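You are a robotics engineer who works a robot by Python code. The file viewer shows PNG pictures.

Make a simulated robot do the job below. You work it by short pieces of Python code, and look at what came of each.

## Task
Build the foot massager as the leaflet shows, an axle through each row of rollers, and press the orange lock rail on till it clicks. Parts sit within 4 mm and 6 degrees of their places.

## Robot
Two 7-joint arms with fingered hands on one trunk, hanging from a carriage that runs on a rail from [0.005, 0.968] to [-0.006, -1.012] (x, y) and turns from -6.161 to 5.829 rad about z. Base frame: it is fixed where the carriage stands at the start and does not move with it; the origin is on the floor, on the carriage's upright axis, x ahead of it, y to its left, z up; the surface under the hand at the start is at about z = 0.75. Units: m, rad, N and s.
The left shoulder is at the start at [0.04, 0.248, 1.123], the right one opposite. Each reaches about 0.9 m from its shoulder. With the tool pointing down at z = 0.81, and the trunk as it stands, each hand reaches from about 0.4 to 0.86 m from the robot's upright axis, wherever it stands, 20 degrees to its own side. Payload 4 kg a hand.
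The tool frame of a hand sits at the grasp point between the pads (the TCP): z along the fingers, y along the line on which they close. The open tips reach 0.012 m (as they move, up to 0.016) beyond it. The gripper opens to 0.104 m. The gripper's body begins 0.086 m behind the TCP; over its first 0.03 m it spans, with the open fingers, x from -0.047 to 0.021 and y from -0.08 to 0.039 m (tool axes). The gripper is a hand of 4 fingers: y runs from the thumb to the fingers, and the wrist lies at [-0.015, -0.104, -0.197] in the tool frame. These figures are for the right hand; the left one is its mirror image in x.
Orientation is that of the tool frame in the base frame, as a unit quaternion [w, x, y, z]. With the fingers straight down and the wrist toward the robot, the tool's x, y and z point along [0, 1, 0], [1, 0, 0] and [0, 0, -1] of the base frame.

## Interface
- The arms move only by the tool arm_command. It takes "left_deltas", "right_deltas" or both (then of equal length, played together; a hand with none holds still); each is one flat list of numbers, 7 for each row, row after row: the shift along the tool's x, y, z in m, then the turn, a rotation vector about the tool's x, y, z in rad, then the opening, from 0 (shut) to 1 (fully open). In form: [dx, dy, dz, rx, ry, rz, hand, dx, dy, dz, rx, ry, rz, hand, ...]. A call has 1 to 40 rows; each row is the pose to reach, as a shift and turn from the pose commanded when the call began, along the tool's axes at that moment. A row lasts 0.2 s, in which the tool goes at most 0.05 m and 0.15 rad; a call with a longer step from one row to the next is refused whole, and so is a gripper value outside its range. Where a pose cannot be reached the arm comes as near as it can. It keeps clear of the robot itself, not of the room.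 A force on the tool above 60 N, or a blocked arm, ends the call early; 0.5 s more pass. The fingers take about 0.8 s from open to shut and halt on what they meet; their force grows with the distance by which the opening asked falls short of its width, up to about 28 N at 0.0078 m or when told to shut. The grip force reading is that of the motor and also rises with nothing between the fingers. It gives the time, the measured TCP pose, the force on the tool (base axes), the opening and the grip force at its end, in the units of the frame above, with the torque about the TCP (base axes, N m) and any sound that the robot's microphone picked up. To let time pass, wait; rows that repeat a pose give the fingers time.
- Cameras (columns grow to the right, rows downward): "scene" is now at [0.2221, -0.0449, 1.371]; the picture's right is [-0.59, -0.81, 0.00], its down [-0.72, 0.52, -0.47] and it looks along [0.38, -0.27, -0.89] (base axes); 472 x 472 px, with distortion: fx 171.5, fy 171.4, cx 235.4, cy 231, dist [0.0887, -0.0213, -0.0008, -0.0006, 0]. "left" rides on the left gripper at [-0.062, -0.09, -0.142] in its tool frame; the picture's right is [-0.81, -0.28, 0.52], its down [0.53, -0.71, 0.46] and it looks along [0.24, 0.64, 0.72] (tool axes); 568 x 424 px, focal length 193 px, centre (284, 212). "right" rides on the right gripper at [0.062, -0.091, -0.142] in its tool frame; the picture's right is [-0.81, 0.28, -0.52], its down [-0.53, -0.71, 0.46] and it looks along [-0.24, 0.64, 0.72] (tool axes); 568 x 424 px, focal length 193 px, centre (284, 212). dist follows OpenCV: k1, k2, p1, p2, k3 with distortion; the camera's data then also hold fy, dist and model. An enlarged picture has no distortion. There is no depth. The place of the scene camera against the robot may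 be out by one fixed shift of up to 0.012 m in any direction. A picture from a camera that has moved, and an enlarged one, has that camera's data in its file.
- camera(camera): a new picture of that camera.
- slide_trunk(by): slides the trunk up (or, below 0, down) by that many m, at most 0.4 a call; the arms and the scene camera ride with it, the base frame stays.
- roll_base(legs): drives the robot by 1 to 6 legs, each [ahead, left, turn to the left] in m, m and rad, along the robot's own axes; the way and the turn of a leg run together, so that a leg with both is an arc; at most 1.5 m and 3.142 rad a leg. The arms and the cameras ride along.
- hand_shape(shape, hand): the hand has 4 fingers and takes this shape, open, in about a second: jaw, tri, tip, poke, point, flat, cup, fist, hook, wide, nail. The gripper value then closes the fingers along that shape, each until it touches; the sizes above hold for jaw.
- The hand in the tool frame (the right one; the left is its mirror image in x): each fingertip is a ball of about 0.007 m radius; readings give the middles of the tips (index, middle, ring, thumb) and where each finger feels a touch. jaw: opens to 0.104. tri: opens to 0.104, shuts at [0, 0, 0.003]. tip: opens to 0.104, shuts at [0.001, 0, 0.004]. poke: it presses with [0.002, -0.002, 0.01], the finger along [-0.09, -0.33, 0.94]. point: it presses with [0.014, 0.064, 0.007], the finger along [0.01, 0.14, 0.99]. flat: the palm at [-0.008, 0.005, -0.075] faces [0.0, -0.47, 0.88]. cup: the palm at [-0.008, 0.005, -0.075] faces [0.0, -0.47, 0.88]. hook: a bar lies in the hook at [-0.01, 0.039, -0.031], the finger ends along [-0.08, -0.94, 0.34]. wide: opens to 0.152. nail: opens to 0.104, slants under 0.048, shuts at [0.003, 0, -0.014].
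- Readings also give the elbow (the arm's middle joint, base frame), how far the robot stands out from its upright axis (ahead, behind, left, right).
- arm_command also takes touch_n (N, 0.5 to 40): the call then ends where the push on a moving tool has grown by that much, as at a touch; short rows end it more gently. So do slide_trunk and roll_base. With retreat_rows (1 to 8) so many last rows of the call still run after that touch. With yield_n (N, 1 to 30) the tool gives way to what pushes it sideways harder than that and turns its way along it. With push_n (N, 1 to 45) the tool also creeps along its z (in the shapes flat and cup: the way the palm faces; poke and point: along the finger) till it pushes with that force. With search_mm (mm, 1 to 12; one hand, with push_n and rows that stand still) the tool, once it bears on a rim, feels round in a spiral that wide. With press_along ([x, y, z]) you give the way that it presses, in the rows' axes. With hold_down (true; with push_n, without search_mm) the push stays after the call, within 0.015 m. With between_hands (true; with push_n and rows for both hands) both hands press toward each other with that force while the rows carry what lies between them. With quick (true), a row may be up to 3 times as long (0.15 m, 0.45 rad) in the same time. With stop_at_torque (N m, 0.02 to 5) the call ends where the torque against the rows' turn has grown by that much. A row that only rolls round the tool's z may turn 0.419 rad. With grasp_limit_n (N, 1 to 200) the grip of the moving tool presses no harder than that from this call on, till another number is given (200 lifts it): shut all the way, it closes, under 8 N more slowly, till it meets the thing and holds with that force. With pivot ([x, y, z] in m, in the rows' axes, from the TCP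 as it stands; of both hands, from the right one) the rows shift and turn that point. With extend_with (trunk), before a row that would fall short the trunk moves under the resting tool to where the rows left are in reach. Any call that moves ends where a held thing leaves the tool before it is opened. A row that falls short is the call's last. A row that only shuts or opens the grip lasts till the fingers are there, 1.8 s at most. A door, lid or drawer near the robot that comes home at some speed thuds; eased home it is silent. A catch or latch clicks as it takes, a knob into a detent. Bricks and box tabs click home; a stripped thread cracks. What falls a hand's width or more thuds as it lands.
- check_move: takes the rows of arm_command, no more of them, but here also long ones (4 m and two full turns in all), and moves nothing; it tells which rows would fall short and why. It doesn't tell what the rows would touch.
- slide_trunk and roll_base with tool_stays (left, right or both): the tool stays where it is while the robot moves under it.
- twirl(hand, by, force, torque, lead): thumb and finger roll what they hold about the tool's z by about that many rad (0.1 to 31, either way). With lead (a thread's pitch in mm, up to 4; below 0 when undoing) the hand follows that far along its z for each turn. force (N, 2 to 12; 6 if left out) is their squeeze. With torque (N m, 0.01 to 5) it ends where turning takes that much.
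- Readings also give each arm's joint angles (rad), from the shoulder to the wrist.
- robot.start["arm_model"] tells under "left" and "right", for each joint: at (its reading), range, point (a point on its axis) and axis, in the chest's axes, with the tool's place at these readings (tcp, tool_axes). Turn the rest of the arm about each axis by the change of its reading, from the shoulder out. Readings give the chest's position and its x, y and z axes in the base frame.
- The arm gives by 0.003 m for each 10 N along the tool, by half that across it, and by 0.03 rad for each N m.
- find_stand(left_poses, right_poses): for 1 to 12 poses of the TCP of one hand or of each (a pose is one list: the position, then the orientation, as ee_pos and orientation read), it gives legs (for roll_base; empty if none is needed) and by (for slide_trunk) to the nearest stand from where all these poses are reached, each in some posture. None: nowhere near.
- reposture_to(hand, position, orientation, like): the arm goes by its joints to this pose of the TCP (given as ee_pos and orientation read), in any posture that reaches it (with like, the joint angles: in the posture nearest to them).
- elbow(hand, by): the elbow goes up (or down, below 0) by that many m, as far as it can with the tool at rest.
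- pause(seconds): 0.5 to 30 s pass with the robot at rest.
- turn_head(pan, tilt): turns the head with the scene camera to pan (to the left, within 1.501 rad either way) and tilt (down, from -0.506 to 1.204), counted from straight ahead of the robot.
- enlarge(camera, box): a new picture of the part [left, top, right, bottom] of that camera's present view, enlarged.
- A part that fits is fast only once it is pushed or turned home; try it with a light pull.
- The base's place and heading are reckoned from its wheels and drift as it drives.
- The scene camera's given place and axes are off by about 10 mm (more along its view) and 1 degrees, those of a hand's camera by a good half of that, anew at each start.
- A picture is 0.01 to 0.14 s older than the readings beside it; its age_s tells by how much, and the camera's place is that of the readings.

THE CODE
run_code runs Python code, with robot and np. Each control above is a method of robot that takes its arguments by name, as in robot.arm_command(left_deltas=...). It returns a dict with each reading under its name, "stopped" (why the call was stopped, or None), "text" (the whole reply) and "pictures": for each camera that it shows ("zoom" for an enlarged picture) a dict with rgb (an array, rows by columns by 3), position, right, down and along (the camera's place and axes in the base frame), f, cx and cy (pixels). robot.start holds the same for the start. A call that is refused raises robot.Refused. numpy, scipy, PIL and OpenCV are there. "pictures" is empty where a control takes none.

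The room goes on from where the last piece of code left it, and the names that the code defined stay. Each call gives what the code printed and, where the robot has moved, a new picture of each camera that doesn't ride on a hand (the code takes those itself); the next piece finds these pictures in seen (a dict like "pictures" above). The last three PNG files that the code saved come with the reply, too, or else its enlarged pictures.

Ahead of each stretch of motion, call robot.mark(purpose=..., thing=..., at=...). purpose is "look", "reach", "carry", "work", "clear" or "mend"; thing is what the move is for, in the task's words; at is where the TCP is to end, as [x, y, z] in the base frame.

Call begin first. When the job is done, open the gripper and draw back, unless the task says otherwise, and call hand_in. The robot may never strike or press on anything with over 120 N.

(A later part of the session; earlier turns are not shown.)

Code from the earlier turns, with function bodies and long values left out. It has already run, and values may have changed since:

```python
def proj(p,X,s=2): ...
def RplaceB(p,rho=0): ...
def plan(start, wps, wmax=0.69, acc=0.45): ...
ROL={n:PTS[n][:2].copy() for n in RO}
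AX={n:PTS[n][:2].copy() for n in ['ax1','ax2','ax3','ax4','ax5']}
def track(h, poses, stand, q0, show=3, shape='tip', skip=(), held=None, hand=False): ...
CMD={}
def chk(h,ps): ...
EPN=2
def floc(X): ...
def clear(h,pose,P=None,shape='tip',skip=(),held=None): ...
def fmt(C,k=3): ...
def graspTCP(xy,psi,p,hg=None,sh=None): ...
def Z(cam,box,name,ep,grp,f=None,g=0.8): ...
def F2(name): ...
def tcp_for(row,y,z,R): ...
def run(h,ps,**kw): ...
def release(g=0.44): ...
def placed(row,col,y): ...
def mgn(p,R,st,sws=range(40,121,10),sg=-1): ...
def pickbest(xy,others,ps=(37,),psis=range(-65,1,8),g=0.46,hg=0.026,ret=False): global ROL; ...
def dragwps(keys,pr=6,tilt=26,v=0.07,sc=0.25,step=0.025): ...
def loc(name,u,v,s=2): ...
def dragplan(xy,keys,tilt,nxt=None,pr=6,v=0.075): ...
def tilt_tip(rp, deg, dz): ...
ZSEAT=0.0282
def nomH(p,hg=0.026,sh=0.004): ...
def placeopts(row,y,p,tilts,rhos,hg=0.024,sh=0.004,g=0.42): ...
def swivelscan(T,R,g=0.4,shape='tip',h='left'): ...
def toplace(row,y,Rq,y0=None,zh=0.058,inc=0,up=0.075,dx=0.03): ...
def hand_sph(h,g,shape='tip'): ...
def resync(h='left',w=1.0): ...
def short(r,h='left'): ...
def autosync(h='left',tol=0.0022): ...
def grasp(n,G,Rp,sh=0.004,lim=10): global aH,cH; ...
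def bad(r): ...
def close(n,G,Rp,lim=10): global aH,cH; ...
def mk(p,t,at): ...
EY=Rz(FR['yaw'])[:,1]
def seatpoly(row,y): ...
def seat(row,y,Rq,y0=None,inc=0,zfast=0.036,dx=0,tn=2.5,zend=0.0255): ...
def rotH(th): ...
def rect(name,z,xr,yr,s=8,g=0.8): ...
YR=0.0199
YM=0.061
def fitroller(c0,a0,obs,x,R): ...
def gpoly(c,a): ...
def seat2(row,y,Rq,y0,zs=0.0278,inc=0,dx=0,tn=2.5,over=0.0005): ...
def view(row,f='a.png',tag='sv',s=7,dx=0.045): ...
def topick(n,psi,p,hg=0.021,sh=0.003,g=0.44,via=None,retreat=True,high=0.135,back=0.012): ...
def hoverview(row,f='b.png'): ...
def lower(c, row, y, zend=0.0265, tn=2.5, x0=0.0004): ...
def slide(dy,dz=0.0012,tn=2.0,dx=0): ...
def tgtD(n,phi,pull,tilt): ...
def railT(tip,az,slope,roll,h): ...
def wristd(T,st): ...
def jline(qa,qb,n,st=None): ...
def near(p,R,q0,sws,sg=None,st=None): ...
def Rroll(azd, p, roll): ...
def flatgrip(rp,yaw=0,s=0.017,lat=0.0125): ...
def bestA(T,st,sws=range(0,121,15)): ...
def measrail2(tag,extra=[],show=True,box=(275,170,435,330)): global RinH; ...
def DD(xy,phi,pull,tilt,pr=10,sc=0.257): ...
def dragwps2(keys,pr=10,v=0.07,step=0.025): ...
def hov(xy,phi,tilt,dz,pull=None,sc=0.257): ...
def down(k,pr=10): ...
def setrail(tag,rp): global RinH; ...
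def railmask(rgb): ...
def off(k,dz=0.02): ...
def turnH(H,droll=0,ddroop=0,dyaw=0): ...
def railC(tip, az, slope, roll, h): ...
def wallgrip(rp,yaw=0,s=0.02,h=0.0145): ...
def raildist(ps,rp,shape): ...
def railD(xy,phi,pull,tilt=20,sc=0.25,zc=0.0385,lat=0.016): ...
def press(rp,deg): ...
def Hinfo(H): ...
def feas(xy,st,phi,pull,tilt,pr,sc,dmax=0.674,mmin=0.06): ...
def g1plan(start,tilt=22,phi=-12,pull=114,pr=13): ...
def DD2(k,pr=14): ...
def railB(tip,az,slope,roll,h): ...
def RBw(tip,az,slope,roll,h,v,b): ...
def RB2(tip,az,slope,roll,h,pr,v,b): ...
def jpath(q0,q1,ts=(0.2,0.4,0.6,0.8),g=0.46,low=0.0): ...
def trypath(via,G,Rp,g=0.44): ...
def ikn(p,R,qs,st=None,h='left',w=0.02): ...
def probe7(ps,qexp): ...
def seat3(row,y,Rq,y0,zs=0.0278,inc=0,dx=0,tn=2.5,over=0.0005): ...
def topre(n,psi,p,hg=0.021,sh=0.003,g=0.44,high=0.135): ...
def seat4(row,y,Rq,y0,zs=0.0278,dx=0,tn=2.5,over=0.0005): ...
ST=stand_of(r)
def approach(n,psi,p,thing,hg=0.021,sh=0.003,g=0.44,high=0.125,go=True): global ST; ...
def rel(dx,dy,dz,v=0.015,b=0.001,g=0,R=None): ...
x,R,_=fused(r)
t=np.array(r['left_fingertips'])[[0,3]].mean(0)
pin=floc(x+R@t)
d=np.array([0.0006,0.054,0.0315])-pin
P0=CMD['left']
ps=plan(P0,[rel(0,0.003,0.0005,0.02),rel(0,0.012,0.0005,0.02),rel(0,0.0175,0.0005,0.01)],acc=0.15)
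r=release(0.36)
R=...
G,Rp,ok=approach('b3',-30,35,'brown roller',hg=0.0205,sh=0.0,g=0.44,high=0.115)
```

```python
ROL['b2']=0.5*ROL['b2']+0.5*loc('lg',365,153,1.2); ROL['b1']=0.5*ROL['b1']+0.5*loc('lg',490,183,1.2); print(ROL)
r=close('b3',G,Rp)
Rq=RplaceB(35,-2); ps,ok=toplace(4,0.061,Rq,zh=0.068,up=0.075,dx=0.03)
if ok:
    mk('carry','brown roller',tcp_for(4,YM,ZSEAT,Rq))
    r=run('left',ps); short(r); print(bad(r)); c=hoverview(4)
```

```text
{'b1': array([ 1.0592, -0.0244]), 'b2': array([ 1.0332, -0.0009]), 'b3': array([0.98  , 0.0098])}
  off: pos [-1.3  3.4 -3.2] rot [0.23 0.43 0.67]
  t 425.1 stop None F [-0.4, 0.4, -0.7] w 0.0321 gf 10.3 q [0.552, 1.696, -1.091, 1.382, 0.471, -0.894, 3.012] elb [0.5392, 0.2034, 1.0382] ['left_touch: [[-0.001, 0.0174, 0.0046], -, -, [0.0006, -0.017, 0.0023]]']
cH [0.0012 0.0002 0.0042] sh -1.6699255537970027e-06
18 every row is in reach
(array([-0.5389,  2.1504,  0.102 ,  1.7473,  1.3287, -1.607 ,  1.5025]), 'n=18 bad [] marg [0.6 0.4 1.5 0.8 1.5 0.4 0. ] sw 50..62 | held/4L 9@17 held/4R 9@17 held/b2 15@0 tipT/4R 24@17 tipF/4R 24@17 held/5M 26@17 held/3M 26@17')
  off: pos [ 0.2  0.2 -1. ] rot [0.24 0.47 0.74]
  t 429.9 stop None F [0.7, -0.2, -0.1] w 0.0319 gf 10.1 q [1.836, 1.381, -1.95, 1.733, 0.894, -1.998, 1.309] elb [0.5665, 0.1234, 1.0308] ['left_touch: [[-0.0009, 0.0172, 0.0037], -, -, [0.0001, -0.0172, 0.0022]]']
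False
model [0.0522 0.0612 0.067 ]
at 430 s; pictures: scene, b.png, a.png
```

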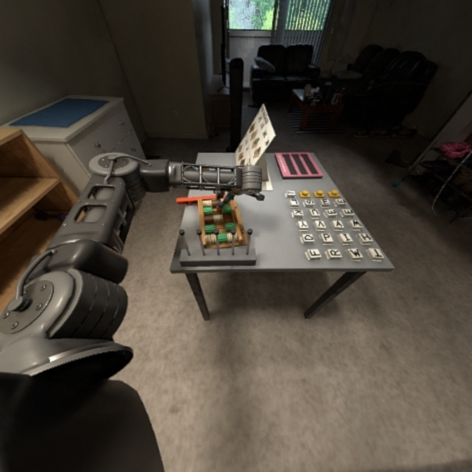

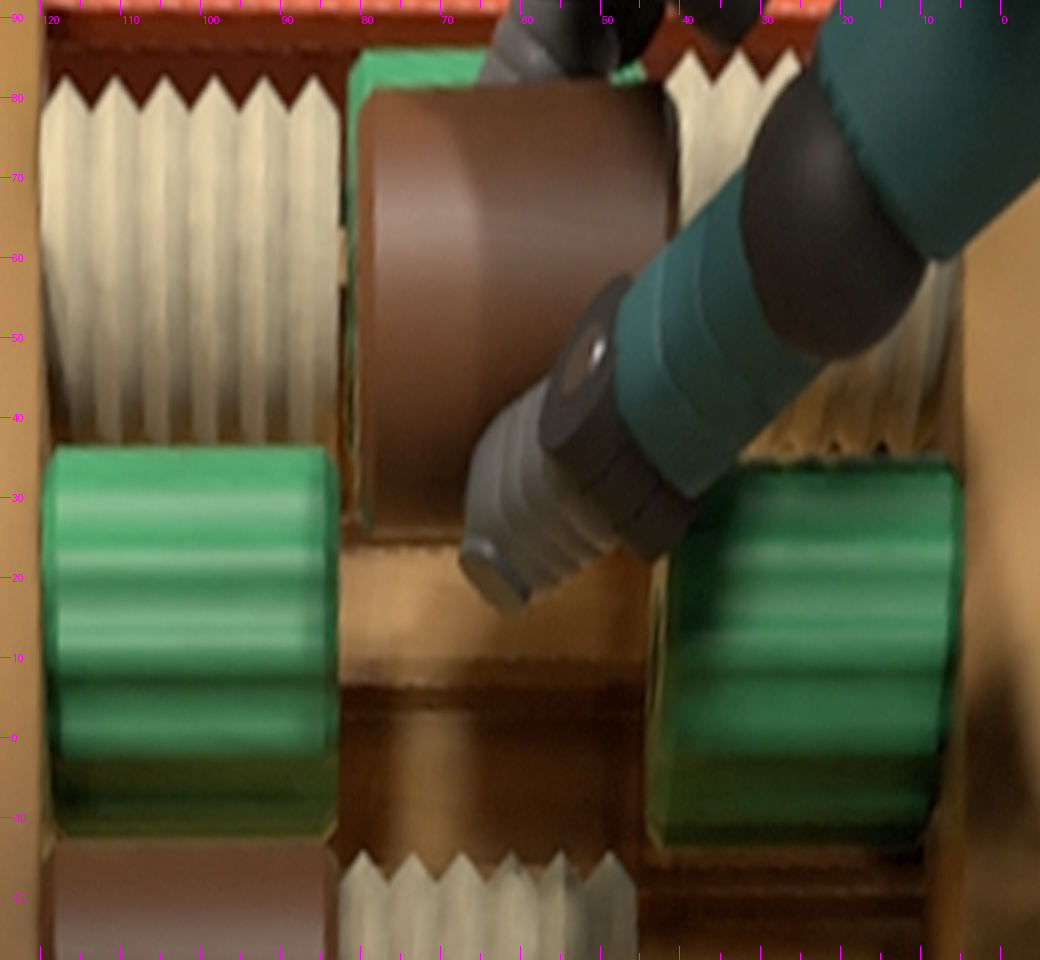

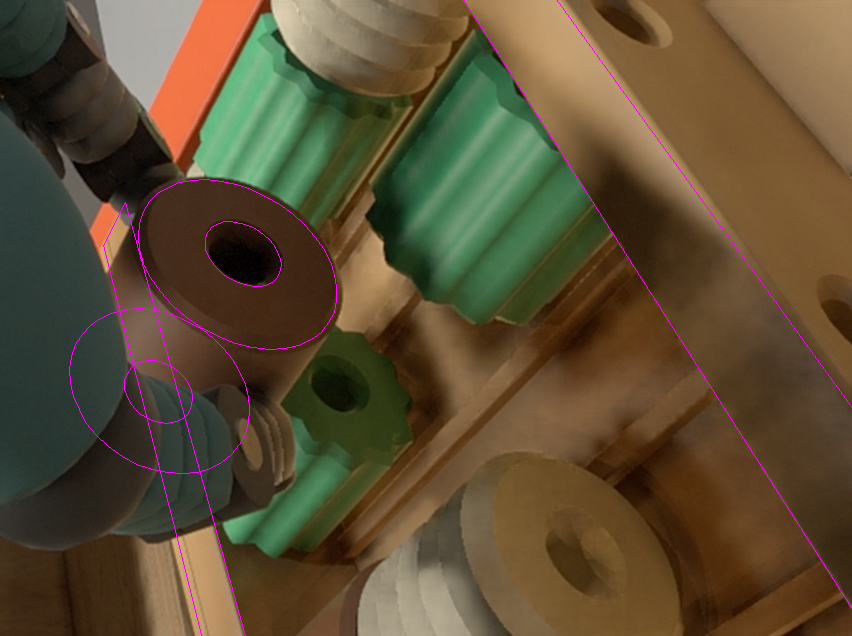

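```python
r,ok=lower([0.0532,0.0610,0.067],4,0.0612,zend=0.0275,x0=-0.0003); print(ok); short(r); view(4)
```

```text
off: pos [ 0.6  0.1 -0.2] rot [0.24 0.42 0.89]
seat [0.051  0.0613 0.0284] [0.8, 0.5, 0.8] None 11 q [1.758, 1.367, -1.965, 1.721, 0.897, -1.93, 1.375] ['left_touch: [[-0.0011, 0.02, 0.0045], -, -, [0.0013, -0.017, 0.0022]]']
True
  t 432.6 stop None F [0.8, 0.5, 0.8] w 0.031 gf 9.9 q [1.758, 1.367, -1.965, 1.721, 0.897, -1.93, 1.375] elb [0.5644, 0.1158, 1.0276] ['left_touch: [[-0.0011, 0.02, 0.0045], -, -, [0.0013, -0.017, 0.0022]]']
at 433 s; pictures: scene, a.png
```

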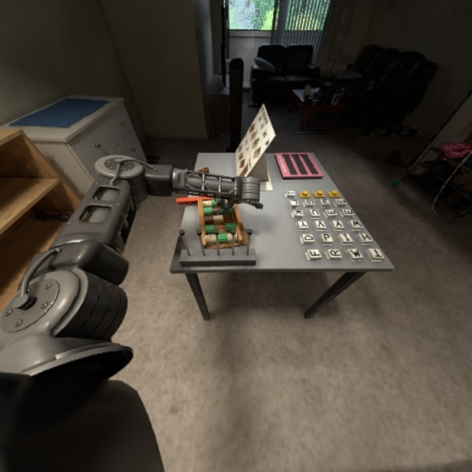

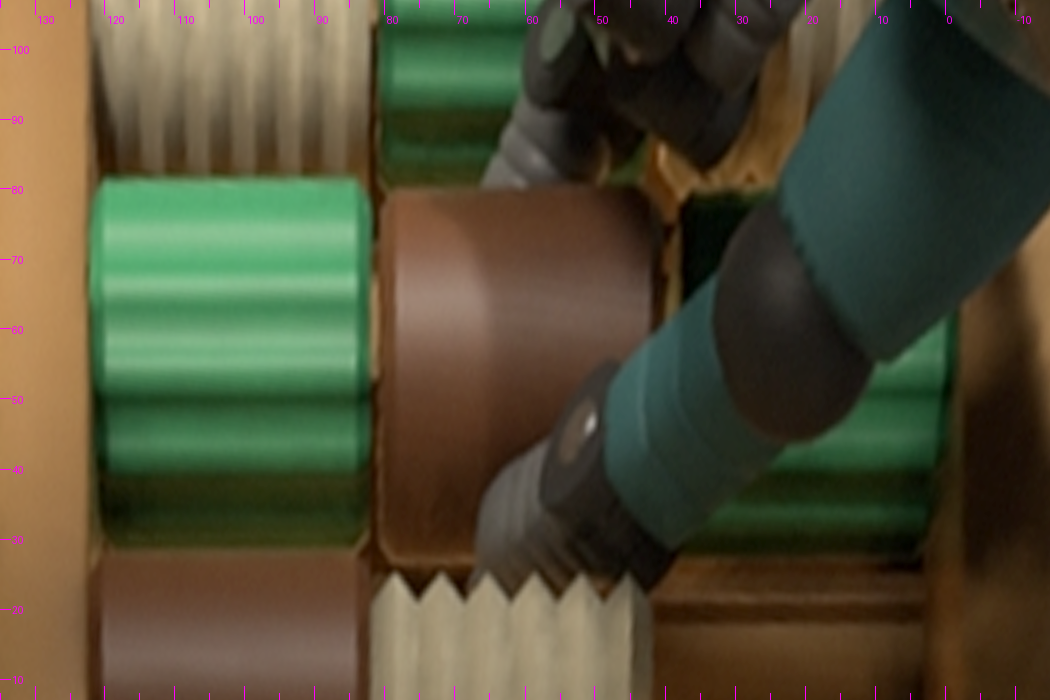

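```python
r=release(0.34); short(r); placed(4,'M',0.0612); autosync()
G,Rp,ok=approach('b2',-38,34,'brown roller',hg=0.0205,sh=0.0005,g=0.44,high=0.115); print(ok); view(4,'b.png',dx=0.08)
```

```text
off: pos [ 0.4 -0.1  0.2] rot [0.23 0.62 0.79]
  t 433.1 stop None F [2.2, -0.5, 1.4] w 0.0335 gf 0.0 q [1.758, 1.367, -1.963, 1.721, 0.899, -1.932, 1.375] elb [0.5644, 0.1158, 1.0276] ['left_touch: [[-0.001, 0.0205, 0.0053], -, -, [-0.0015, -0.039, -0.0127]]']
16 every row is in reach
(array([ 1.9606,  1.5804, -2.4136,  1.0955,  0.458 , -0.6166,  2.8072]), 'n=20 bad [5] marg [0.8 0.6 0.2 0.7 1.9 0.  0.2] sw 67..88 | tipF/4M 4@0 tipT/3M 5@0 tipT/4M 6@0 thumb/3M 6@0 tipF/5M 9@0 fing/5M 11@0 fing/5R 12@0 tipF/4R 13@0 fing/4M 14@0')
  off: pos [-0.6  3.1 -3.1] rot [0.07 0.36 0.59]
  t 436.9 stop None F [0.3, 0.2, -0.4] w 0.045 gf 0.1 q [2.012, 1.733, -2.222, 1.243, 0.456, -0.74, 2.569] elb [0.5283, 0.2246, 0.9891] []
sw 82
corr [ 0.9 -3.   2.5]
  off: pos [-1.3  3.2 -2.8] rot [0.16 0.33 0.64]
  t 438.1 stop None F [-0.4, 1.0, 0.3] w 0.045 gf 0.0 q [1.913, 1.576, -2.368, 1.096, 0.471, -0.63, 2.803] elb [0.5503, 0.1851, 1.0014] []
left over [-0.6  0.9 -0.3]
True
at 438 s; pictures: scene, a.png, b.png
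```

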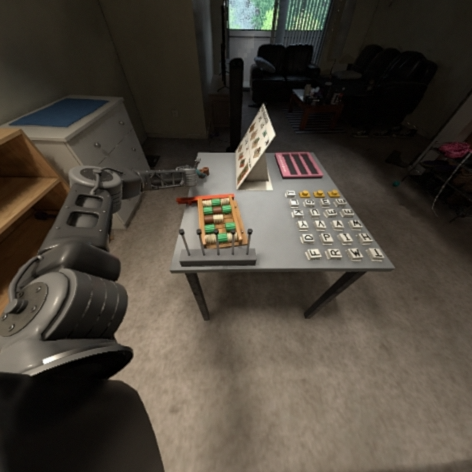

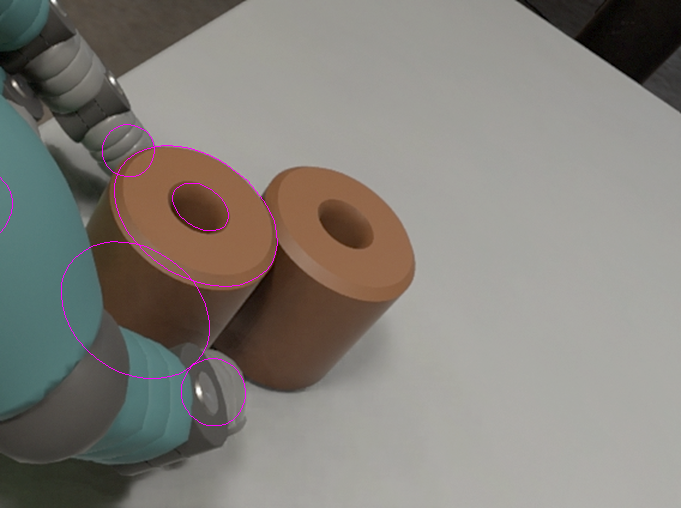

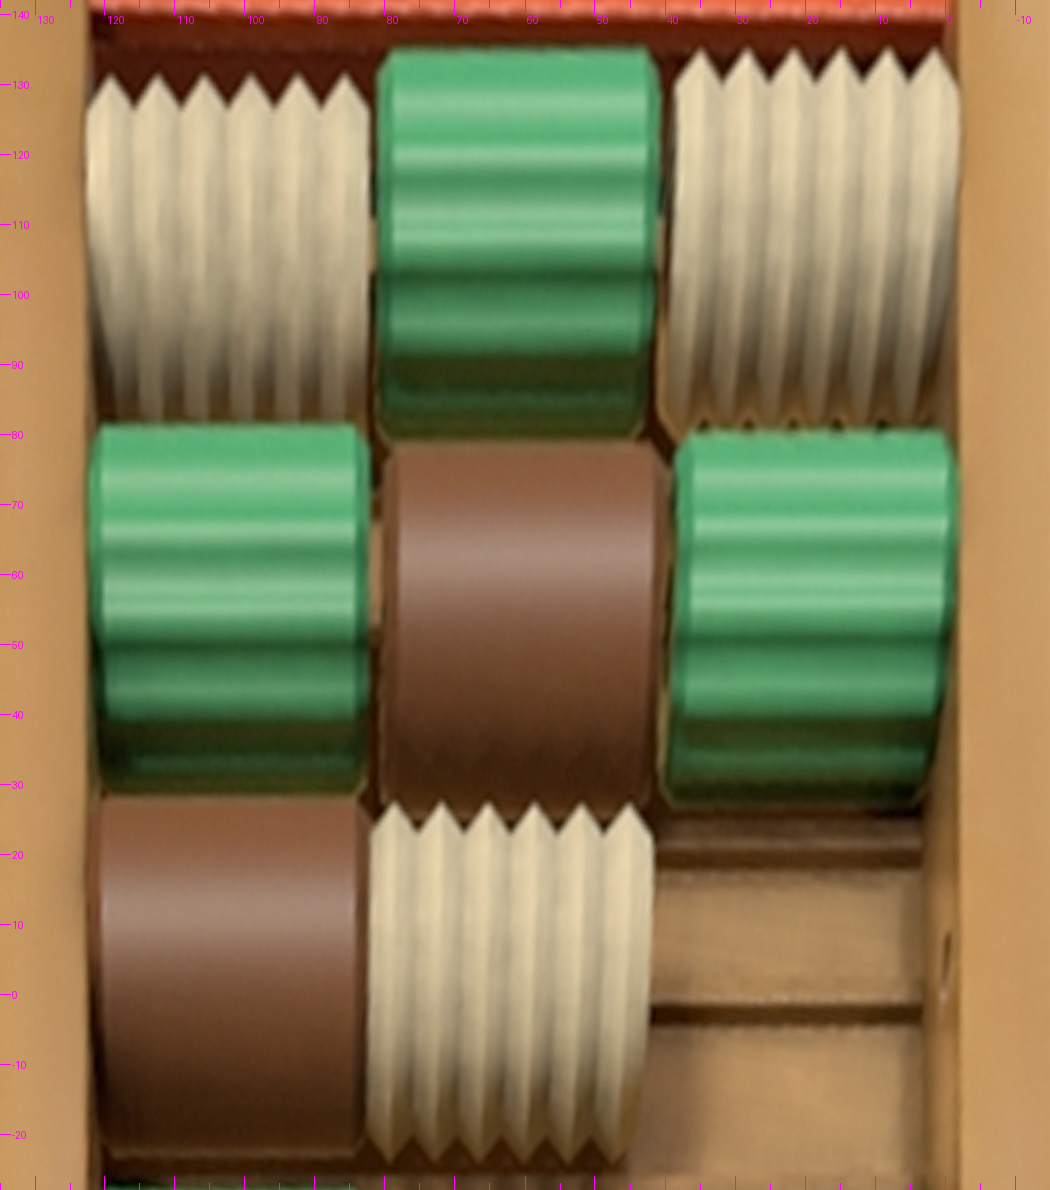

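```python
r=close('b2',G,Rp); ROL['b1']=0.5*ROL['b1']+0.5*loc('lg',346,224,1.2)
for rho in (2,4):
    Rq=RplaceB(34,rho); T=tcp_for(2,YM,ZSEAT,Rq); print(rho,fmt(clear('left',(T,Rq,0.32)),12)); print({k:round(v*1000) for k,v in clear('left',(T,Rq,0.32)).items() if k[1].startswith('ax')})
Rq=RplaceB(34,3); ps,ok=toplace(2,0.061,Rq,zh=0.068,up=0.075,dx=0.035)
```

```text
off: pos [-1.3  2.5 -2.3] rot [0.16 0.33 0.64]
  t 439.6 stop None F [-0.6, 0.8, 0.4] w 0.0307 gf 10.4 q [1.915, 1.574, -2.368, 1.096, 0.473, -0.632, 2.801] elb [0.5503, 0.1851, 1.0014] ['left_touch: [[0.0008, 0.0177, 0.0035], -, -, [-0.0012, -0.0182, 0.0032]]']
cH [ 0.0017 -0.0003  0.0056] sh 0.0004231750888547691
2 fing/3M -1 thumb/1M 2 tipF/3M 4 tipT/1M 5 thumb/1R 5 thumb/2R 8 fing/2R 9 tipT/2R 13 tipF/2R 13 wrist/ax5 13 tipT/1R 14 tipF/base 14
{('flange', 'ax4'): 39, ('wrist', 'ax4'): 37, ('flange', 'ax5'): 34, ('cam', 'ax5'): 54, ('wrist', 'ax5'): 13}
4 fing/3M -2 thumb/1M 3 tipF/3M 4 tipT/1M 5 thumb/1R 6 thumb/2R 8 fing/2R 9 tipT/2R 13 tipF/base 13 tipF/2R 13 tipT/1R 14 curl/2R 15
{('flange', 'ax4'): 43, ('wrist', 'ax4'): 42, ('flange', 'ax5'): 39, ('cam', 'ax5'): 56, ('wrist', 'ax5'): 20}
18 every row is in reach
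(array([-0.5669,  2.0133,  0.3334,  1.9835,  1.3556, -1.8451,  1.6455]), 'n=18 bad [13, 14] marg [0.4 0.6 0.1 0.5 1.5 0.  0.3] sw 63..93 | held/b1 -6@0 held/2L 9@17 held/2R 9@17 tipF/b1 11@0 tipT/b1 12@0 thumb/b1 24@0 tipF/2R 24@17')
at 440 s; pictures: scene
```

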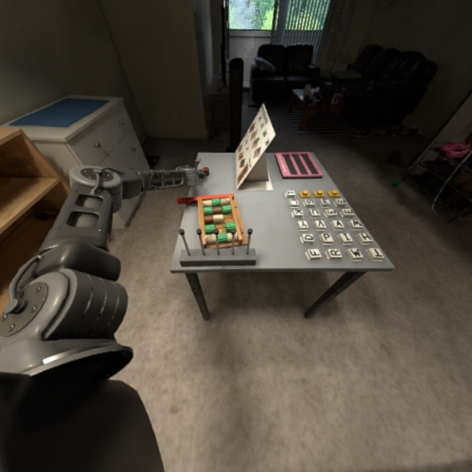

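```python
Rq=RplaceB(34,4); ps,ok=toplace(2,0.061,Rq,zh=0.068,up=0.075,dx=0.035)
if ok:
    mk('carry','brown roller',tcp_for(2,YM,ZSEAT,Rq))
    r=run('left',ps); short(r); print(bad(r)); c=hoverview(2)
    uv=proj(robot.camera(camera='scene')['pictures']['scene'],np.array([0.53,-0.2,0.92]),1)[0]; Z('scene',[uv[0]-45,uv[1]-45,uv[0]+45,uv[1]+45],'sw',EPN,'sw','c.png')
```

```text
18 every row is in reach
(array([-0.5592,  2.0124,  0.3274,  1.9767,  1.3679, -1.8369,  1.631 ]), 'n=18 bad [13, 14] marg [0.4 0.6 0.  0.5 1.5 0.  0.3] sw 63..97 | held/b1 -6@0 held/2L 9@17 held/2R 9@17 tipF/b1 11@0 tipT/b1 12@0 tipF/2R 24@17 thumb/b1 24@0')
  off: pos [1.7 0.1 0.3] rot [0.2  0.33 0.73]
  t 444.5 stop None F [0.5, -0.1, -0.1] w 0.0302 gf 9.9 q [2.334, 1.286, -2.47, 1.962, 1.236, -2.009, 1.576] elb [0.5594, 0.1123, 1.0725] ['left_touch: [[0.0015, 0.0168, 0.0035], -, -, [-0.0003, -0.0182, 0.0035]]']
False
model [-0.0504  0.0609  0.0684]
at 444 s; pictures: scene, b.png, a.png, c.png
```

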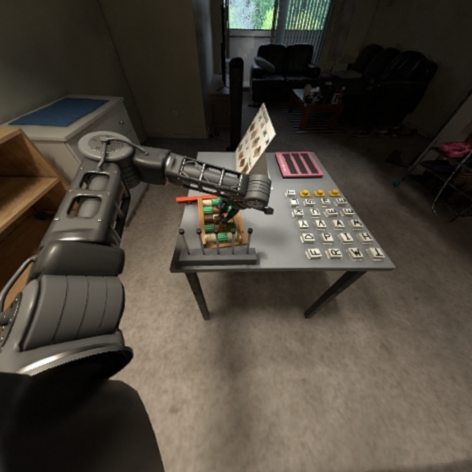

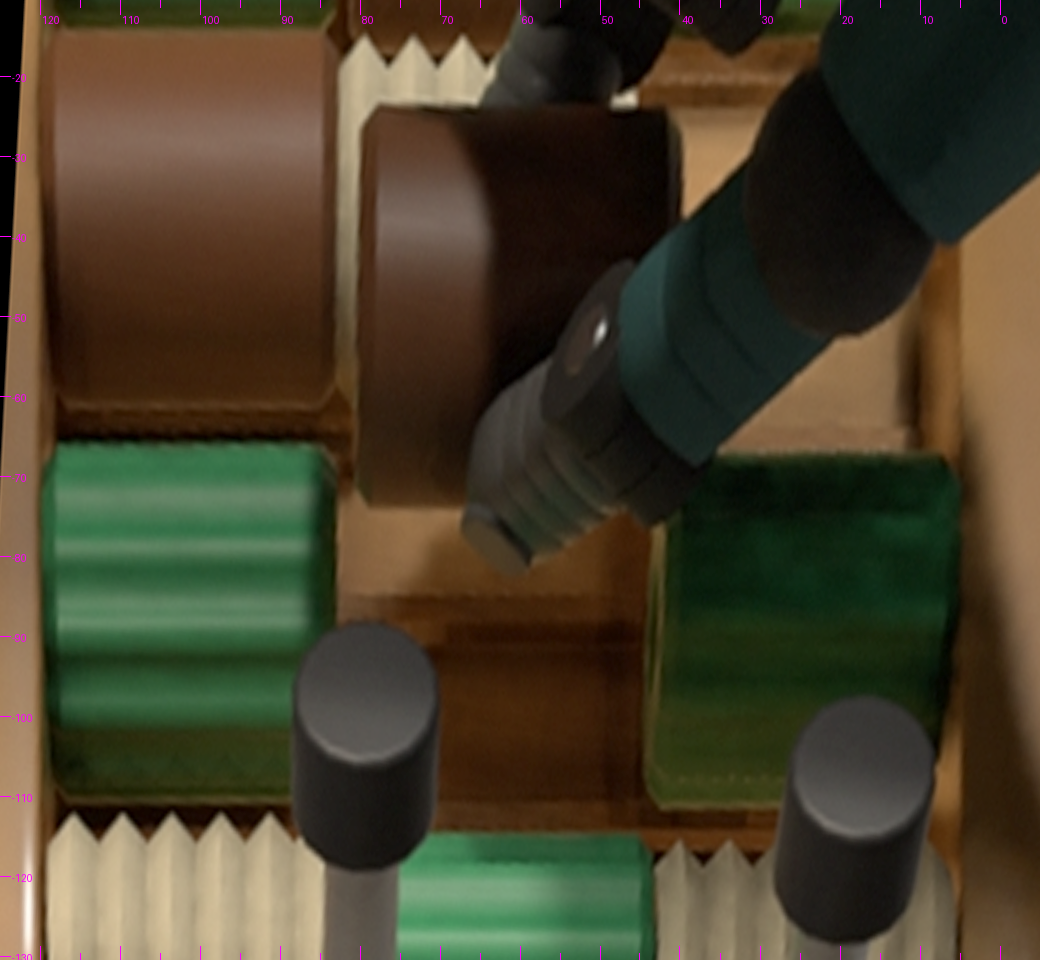

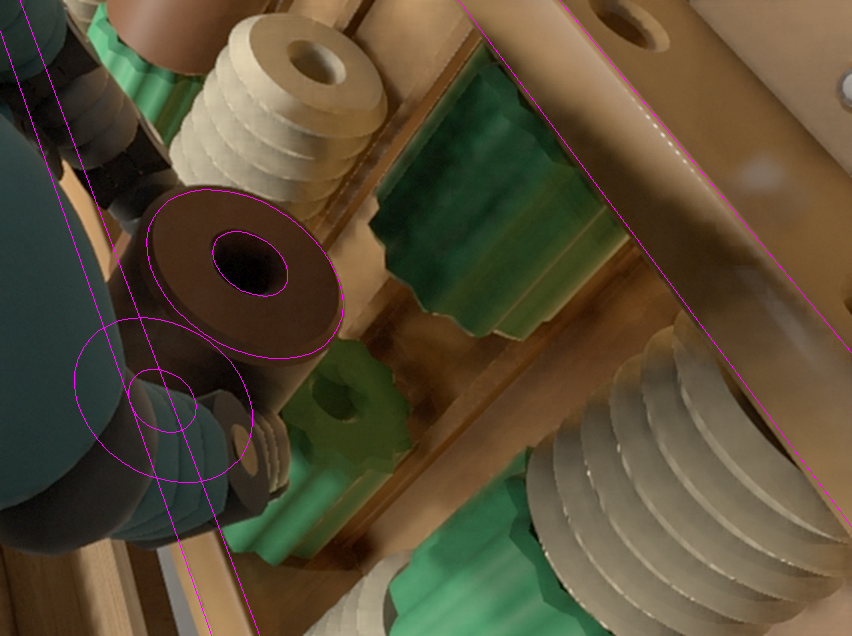

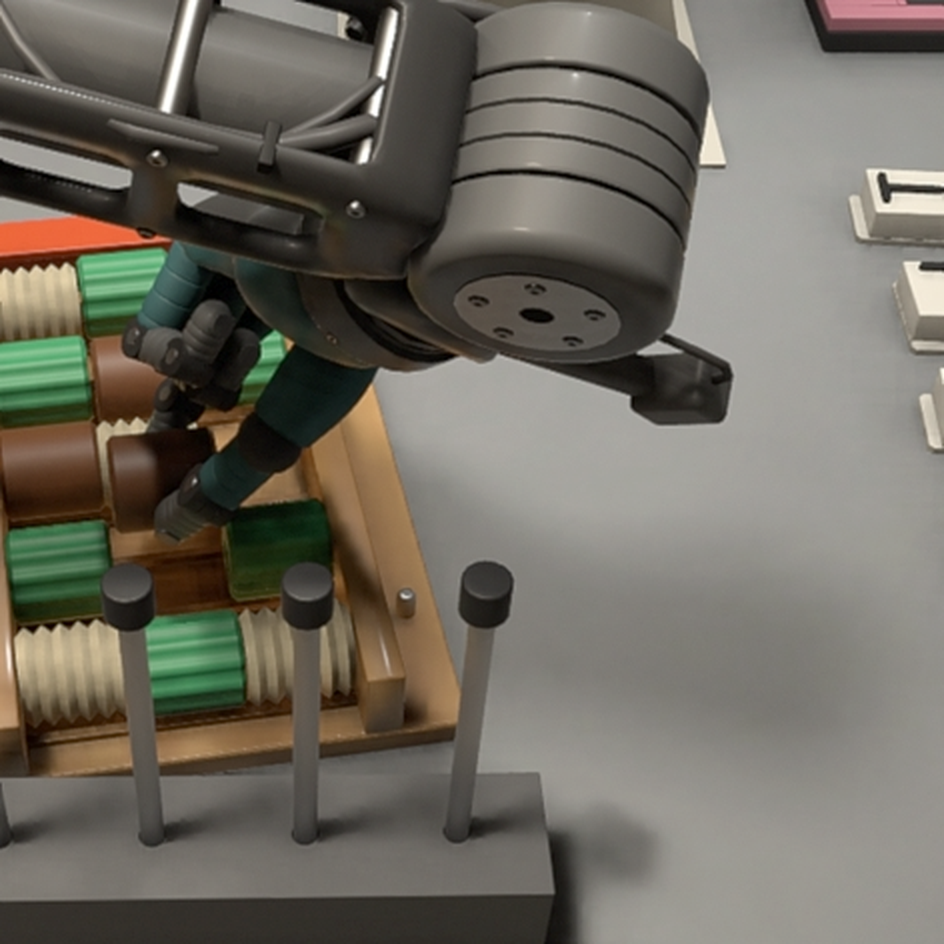

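```python
r,ok=lower([-0.0492,0.0609,0.0684],2,0.0610,zend=0.0278,x0=-0.0003); print(ok); short(r); view(2)
```

```text
off: pos [0.7 0.2 1.2] rot [0.38 0.36 0.64]
seat [-0.0544  0.0612  0.0287] [-0.2, -0.1, 0.3] None 12 q [2.07, 1.312, -2.281, 1.958, 1.168, -1.984, 1.621] ['left_touch: [[0.0001, 0.0179, 0.003], -, -, [-0.0012, -0.0173, 0.0023]]']
True
  t 447.4 stop None F [-0.2, -0.1, 0.3] w 0.0309 gf 9.8 q [2.07, 1.312, -2.281, 1.958, 1.168, -1.984, 1.621] elb [0.5624, 0.1093, 1.0511] ['left_touch: [[0.0001, 0.0179, 0.003], -, -, [-0.0012, -0.0173, 0.0023]]']
at 447 s; pictures: scene, a.png
```

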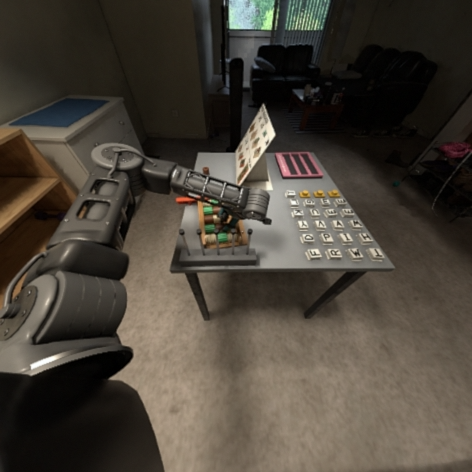

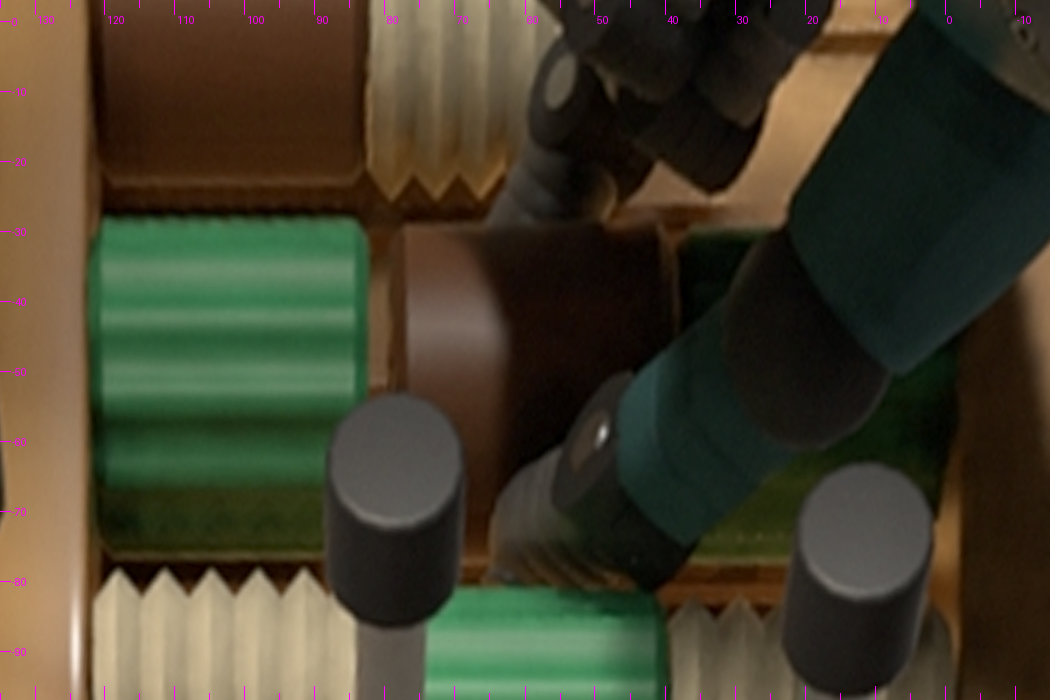

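```python
r=release(0.335); short(r); placed(2,'M',0.0605); autosync()
for p in (28,30,32):
    G,R=graspTCP(ROL['b1'],-33,p,0.0215,0.001); print(p,mgn(G,R,ST,range(50,101,10))[:2],fmt(clear('left',(G,R,0.44),skip=['b1']),4))
placeopts(3,0.0218,30,(28,30),(-2,),hg=0.0215,sh=0.001,g=0.33)
G,Rp,ok=approach('b1',-33,30,'brown roller',hg=0.0215,sh=0.0008,g=0.44,high=0.115); print(ok); view(3,'b.png',dx=0.08)
```

```text
off: pos [0.4 0.  1.4] rot [0.22 0.35 0.65]
  t 448.0 stop None F [-0.4, 0.4, 0.8] w 0.0347 gf 0.1 q [2.07, 1.312, -2.281, 1.96, 1.168, -1.984, 1.621] elb [0.5624, 0.1093, 1.0511] ['left_touch: [[-0.0029, 0.0392, -0.0081], -, -, [-0.0014, -0.0258, 0.002]]']
  resync [ 0.1 -0.2  2.4]
28 (np.float64(0.37230745094326867), 100) curl/table 5 tipF/table 15 tipT/table 15 knuck/table 17
30 (np.float64(0.4341283208853417), 100) curl/table 7 tipF/table 15 tipT/table 15 knuck/table 19
32 (np.float64(0.49382834402193865), 100) curl/table 9 tipF/table 15 tipT/table 16 thumb/table 20
3 y 0.022 p 30 tilt 28 rho -2 mg 0.38 sw 50 fing/4R 1 thumb/2R 1 fing/wallR 2 tipF/4R 2 thumb/wallR 2
3 y 0.022 p 30 tilt 30 rho -2 mg 0.37 sw 50 fing/4R 0 fing/wallR 1 thumb/2R 1 thumb/wallR 1 tipF/4R 2
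18 every row is in reach
(array([ 0.3262,  1.3174, -0.4182,  0.9175,  0.2436, -0.717 ,  2.6515]), 'n=22 bad [2] marg [0.6 0.5 0.1 0.5 1.5 0.  0.2] sw 64..92 | tipF/2M 2@0 tipT/1M 7@0 tipT/2M 8@0 tipF/3M 9@0 fing/3M 9@0 thumb/1M 10@0 thumb/1R 11@0 tipF/2R 11@0 fing/2M 13@0')
  off: pos [ 1.2  4.1 -3.1] rot [0.14 0.43 0.7 ]
  t 452.1 stop None F [0.7, 0.5, -0.1] w 0.046 gf 0.0 q [1.948, 1.546, -2.342, 1.096, 0.447, -0.738, 2.866] elb [0.5491, 0.1755, 1.0112] []
sw 70
corr [-0.9 -3.8  2.9]
  off: pos [-1.2  4.4 -4.2] rot [0.17 0.52 0.68]
  t 453.1 stop None F [-0.4, -0.8, 0.3] w 0.046 gf 0.0 q [1.55, 1.403, -2.124, 0.92, 0.483, -0.648, 3.004] elb [0.5601, 0.1298, 1.0045] []
left over [-2.1  0.9 -1. ]
True
at 453 s; pictures: scene, a.png, b.png
```

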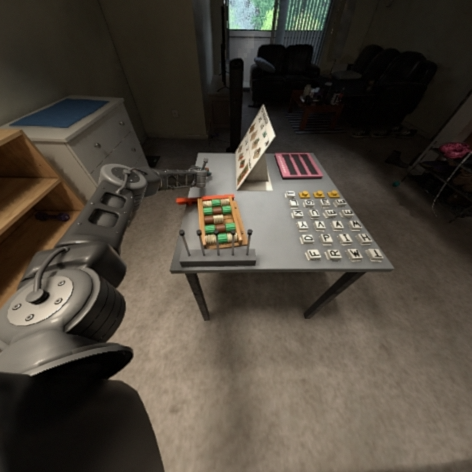

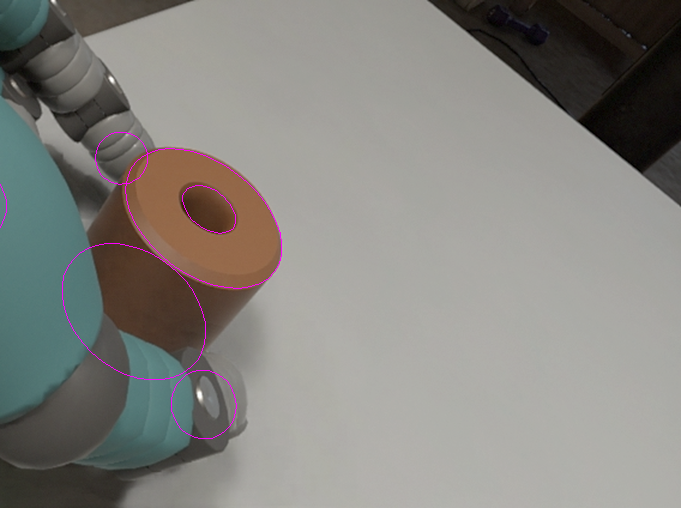

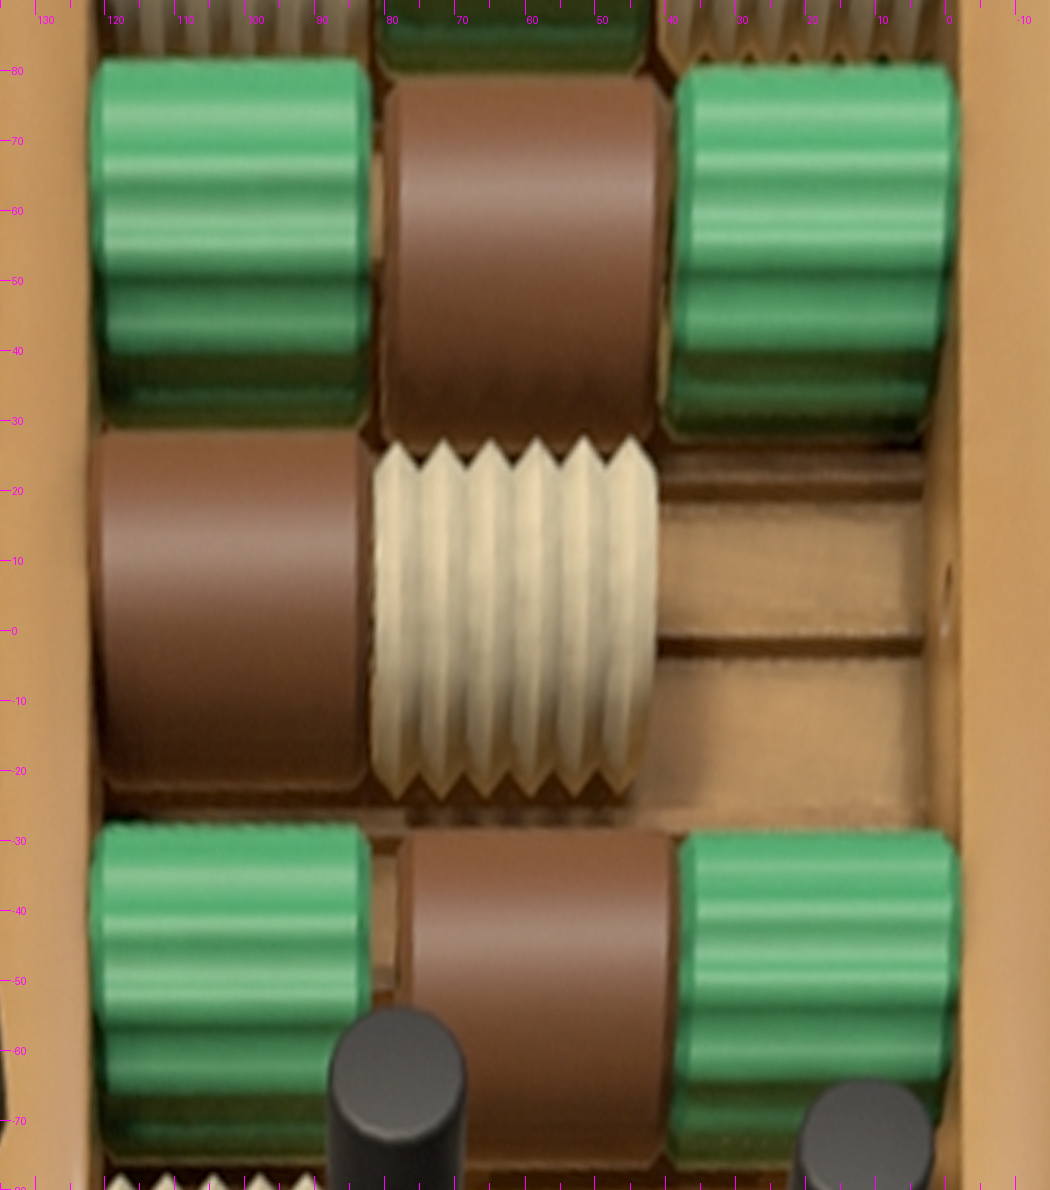

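```python
G=G+np.array([0.0019,-0.0009,0.0006]); r=run('left',[(G,Rp,0.40)]); r=close('b1',G,Rp); placed(3,'M',0.062); placed(2,'M',0.0588)
Rq=RplaceB(29.5,-1.5); ps,ok=toplace(3,0.0212,Rq,zh=0.068,up=0.075,dx=0.035)
if ok:
    mk('carry','brown roller',tcp_for(3,YR,ZSEAT,Rq))
    r=run('left',ps); short(r); print(bad(r)); c=hoverview(3)
```

```text
off: pos [-0.8  5.2 -3.6] rot [0.17 0.52 0.68]
  off: pos [-0.9  5.6 -3.8] rot [0.17 0.52 0.68]
  t 454.8 stop None F [-0.8, -0.3, -0.7] w 0.0323 gf 10.0 q [1.548, 1.395, -2.128, 0.904, 0.492, -0.641, 2.998] elb [0.563, 0.1315, 1.0001] ['left_touch: [[-0.0005, 0.0168, 0.0028], -, -, [-0.0016, -0.0191, 0.0034]]']
cH [ 0.0026 -0.0013  0.0058] sh -5.295595090232913e-05
18 every row is in reach
(array([-0.5967,  2.2317,  0.2004,  1.8048,  1.4222, -1.5815,  1.651 ]), 'n=18 bad [2] marg [0.6 0.3 0.4 0.7 1.4 0.4 0.1] sw 48..81 | held/3M 9@17 held/wallR 12@17 held/4R 26@17 held/2R 26@17 tipF/wallR 27@17 tipT/wallR 27@17 tipF/3M 28@17')
  off: pos [ 1.9  1.9 -0.6] rot [0.03 0.27 0.6 ]
  t 459.0 stop None F [0.4, 0.8, -1.4] w 0.0309 gf 9.8 q [1.911, 1.3, -2.012, 1.801, 1.012, -1.995, 1.492] elb [0.5627, 0.1016, 1.0436] ['left_touch: [[-0.0009, 0.0166, 0.0039], -, -, [-0.0003, -0.0187, 0.003]]']
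False
model [0.0021 0.0228 0.0674]
at 459 s; pictures: scene, b.png, a.png
```

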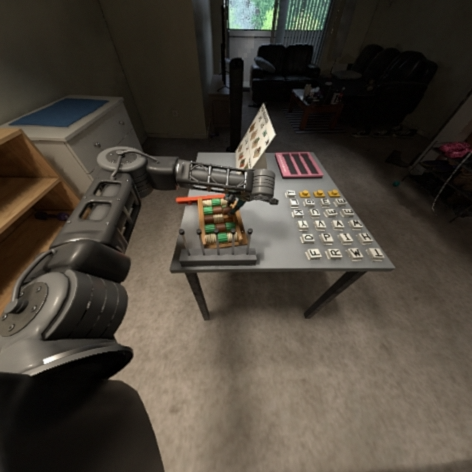

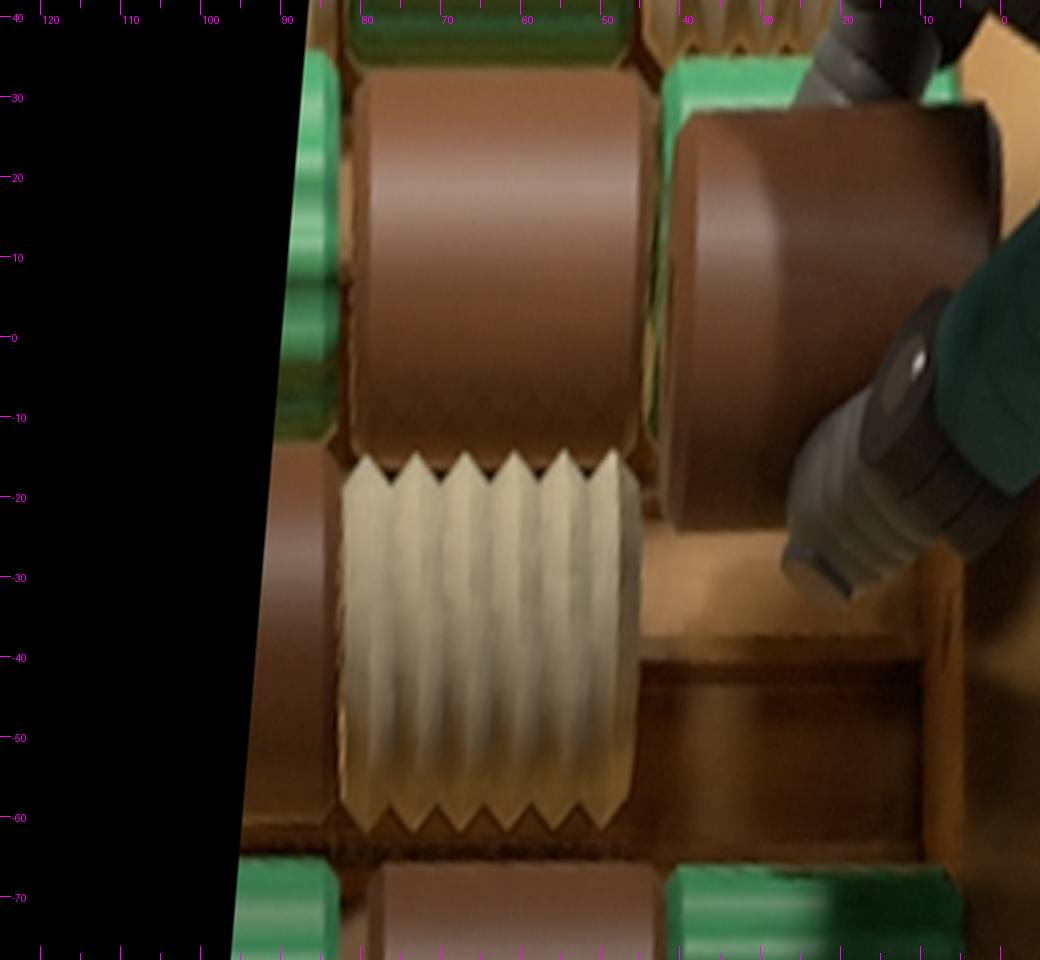

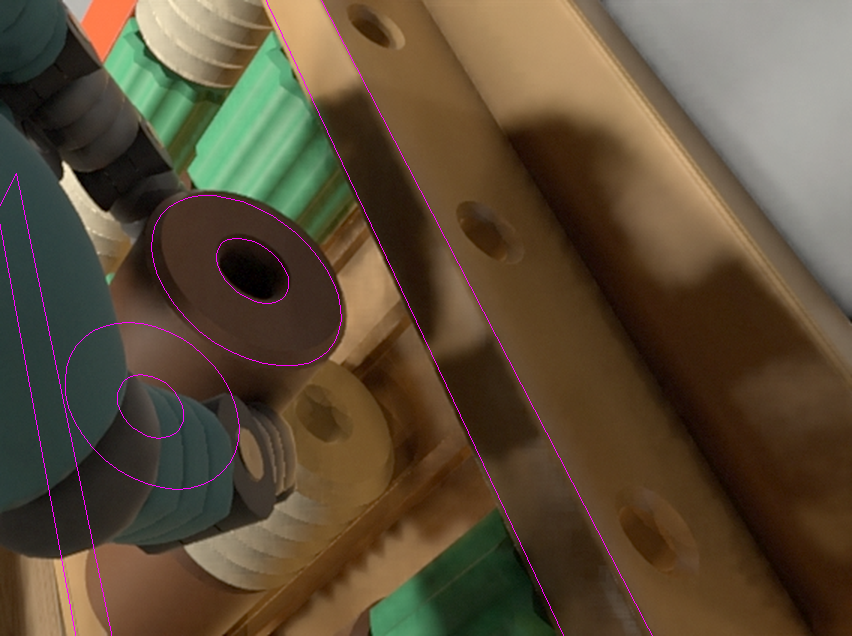

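```python
r,ok=lower([0.0022,0.0217,0.0674],3,0.0214,zend=0.0280,x0=0.0005); print(ok); short(r); view(3)
```

```text
off: pos [ 1.2  0.9 -1.1] rot [-0.07  0.36  0.54]
seat [-0.0005  0.0216  0.0275] [0.6, 0.5, 2.6] stopped in row 11 (left hand): 11 q [1.829, 1.283, -2.025, 1.789, 1.004, -1.929, 1.553] ['left_touch: [[0.0009, 0.0162, 0.0026], -, -, [-0.0006, -0.0192, 0.003]]']
True
  t 462.0 stop stopped in row 11 (left hand): the force on the tool changed by as much as was asked; the commanded pose now lies on the row's line, as far along as the tool got F [0.6, 0.5, 2.6] w 0.0307 gf 10.1 q [1.829, 1.283, -2.025, 1.789, 1.004, -1.929, 1.553] elb [0.5643, 0.0923, 1.0349] ['left_touch: [[0.0009, 0.0162, 0.0026], -, -, [-0.0006, -0.0192, 0.003]]']
at 462 s; pictures: scene, a.png
```

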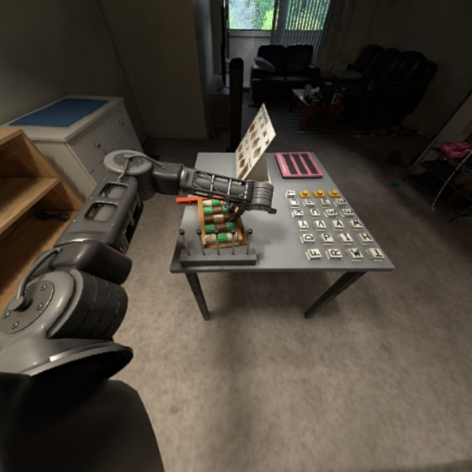

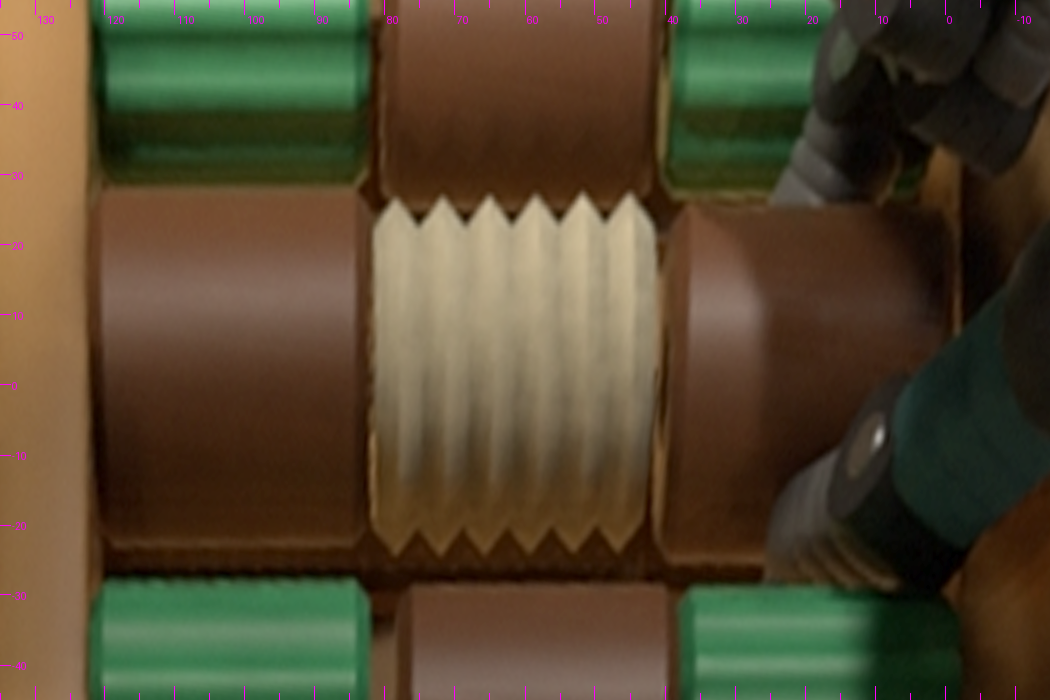

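```python
placed(3,'R',0.021)
print(AX)
p=robot.camera(camera='scene')['pictures']['scene']; print(p['position'],p['along'],ST)
print(robot.start['pictures']['scene']['position'], robot.start['chest position'], robot.start['head pan, tilt'])
```

```text
{'ax1': array([ 0.4847, -0.0148]), 'ax2': array([ 0.4842, -0.0647]), 'ax3': array([ 0.4844, -0.1145]), 'ax4': array([ 0.4841, -0.1646]), 'ax5': array([ 0.4838, -0.2143])}
[ 0.1643 -0.1476  1.2856] [ 0.6594 -0.0202 -0.7515] (0.0002, np.float64(-1.1308526199055888), 1.0192)
[ 0.2221 -0.0449  1.371 ] [-0.0002, -0.0003, 1.122] [-0.627, 1.086]
at 462 s; pictures: none, as the robot has not moved
```

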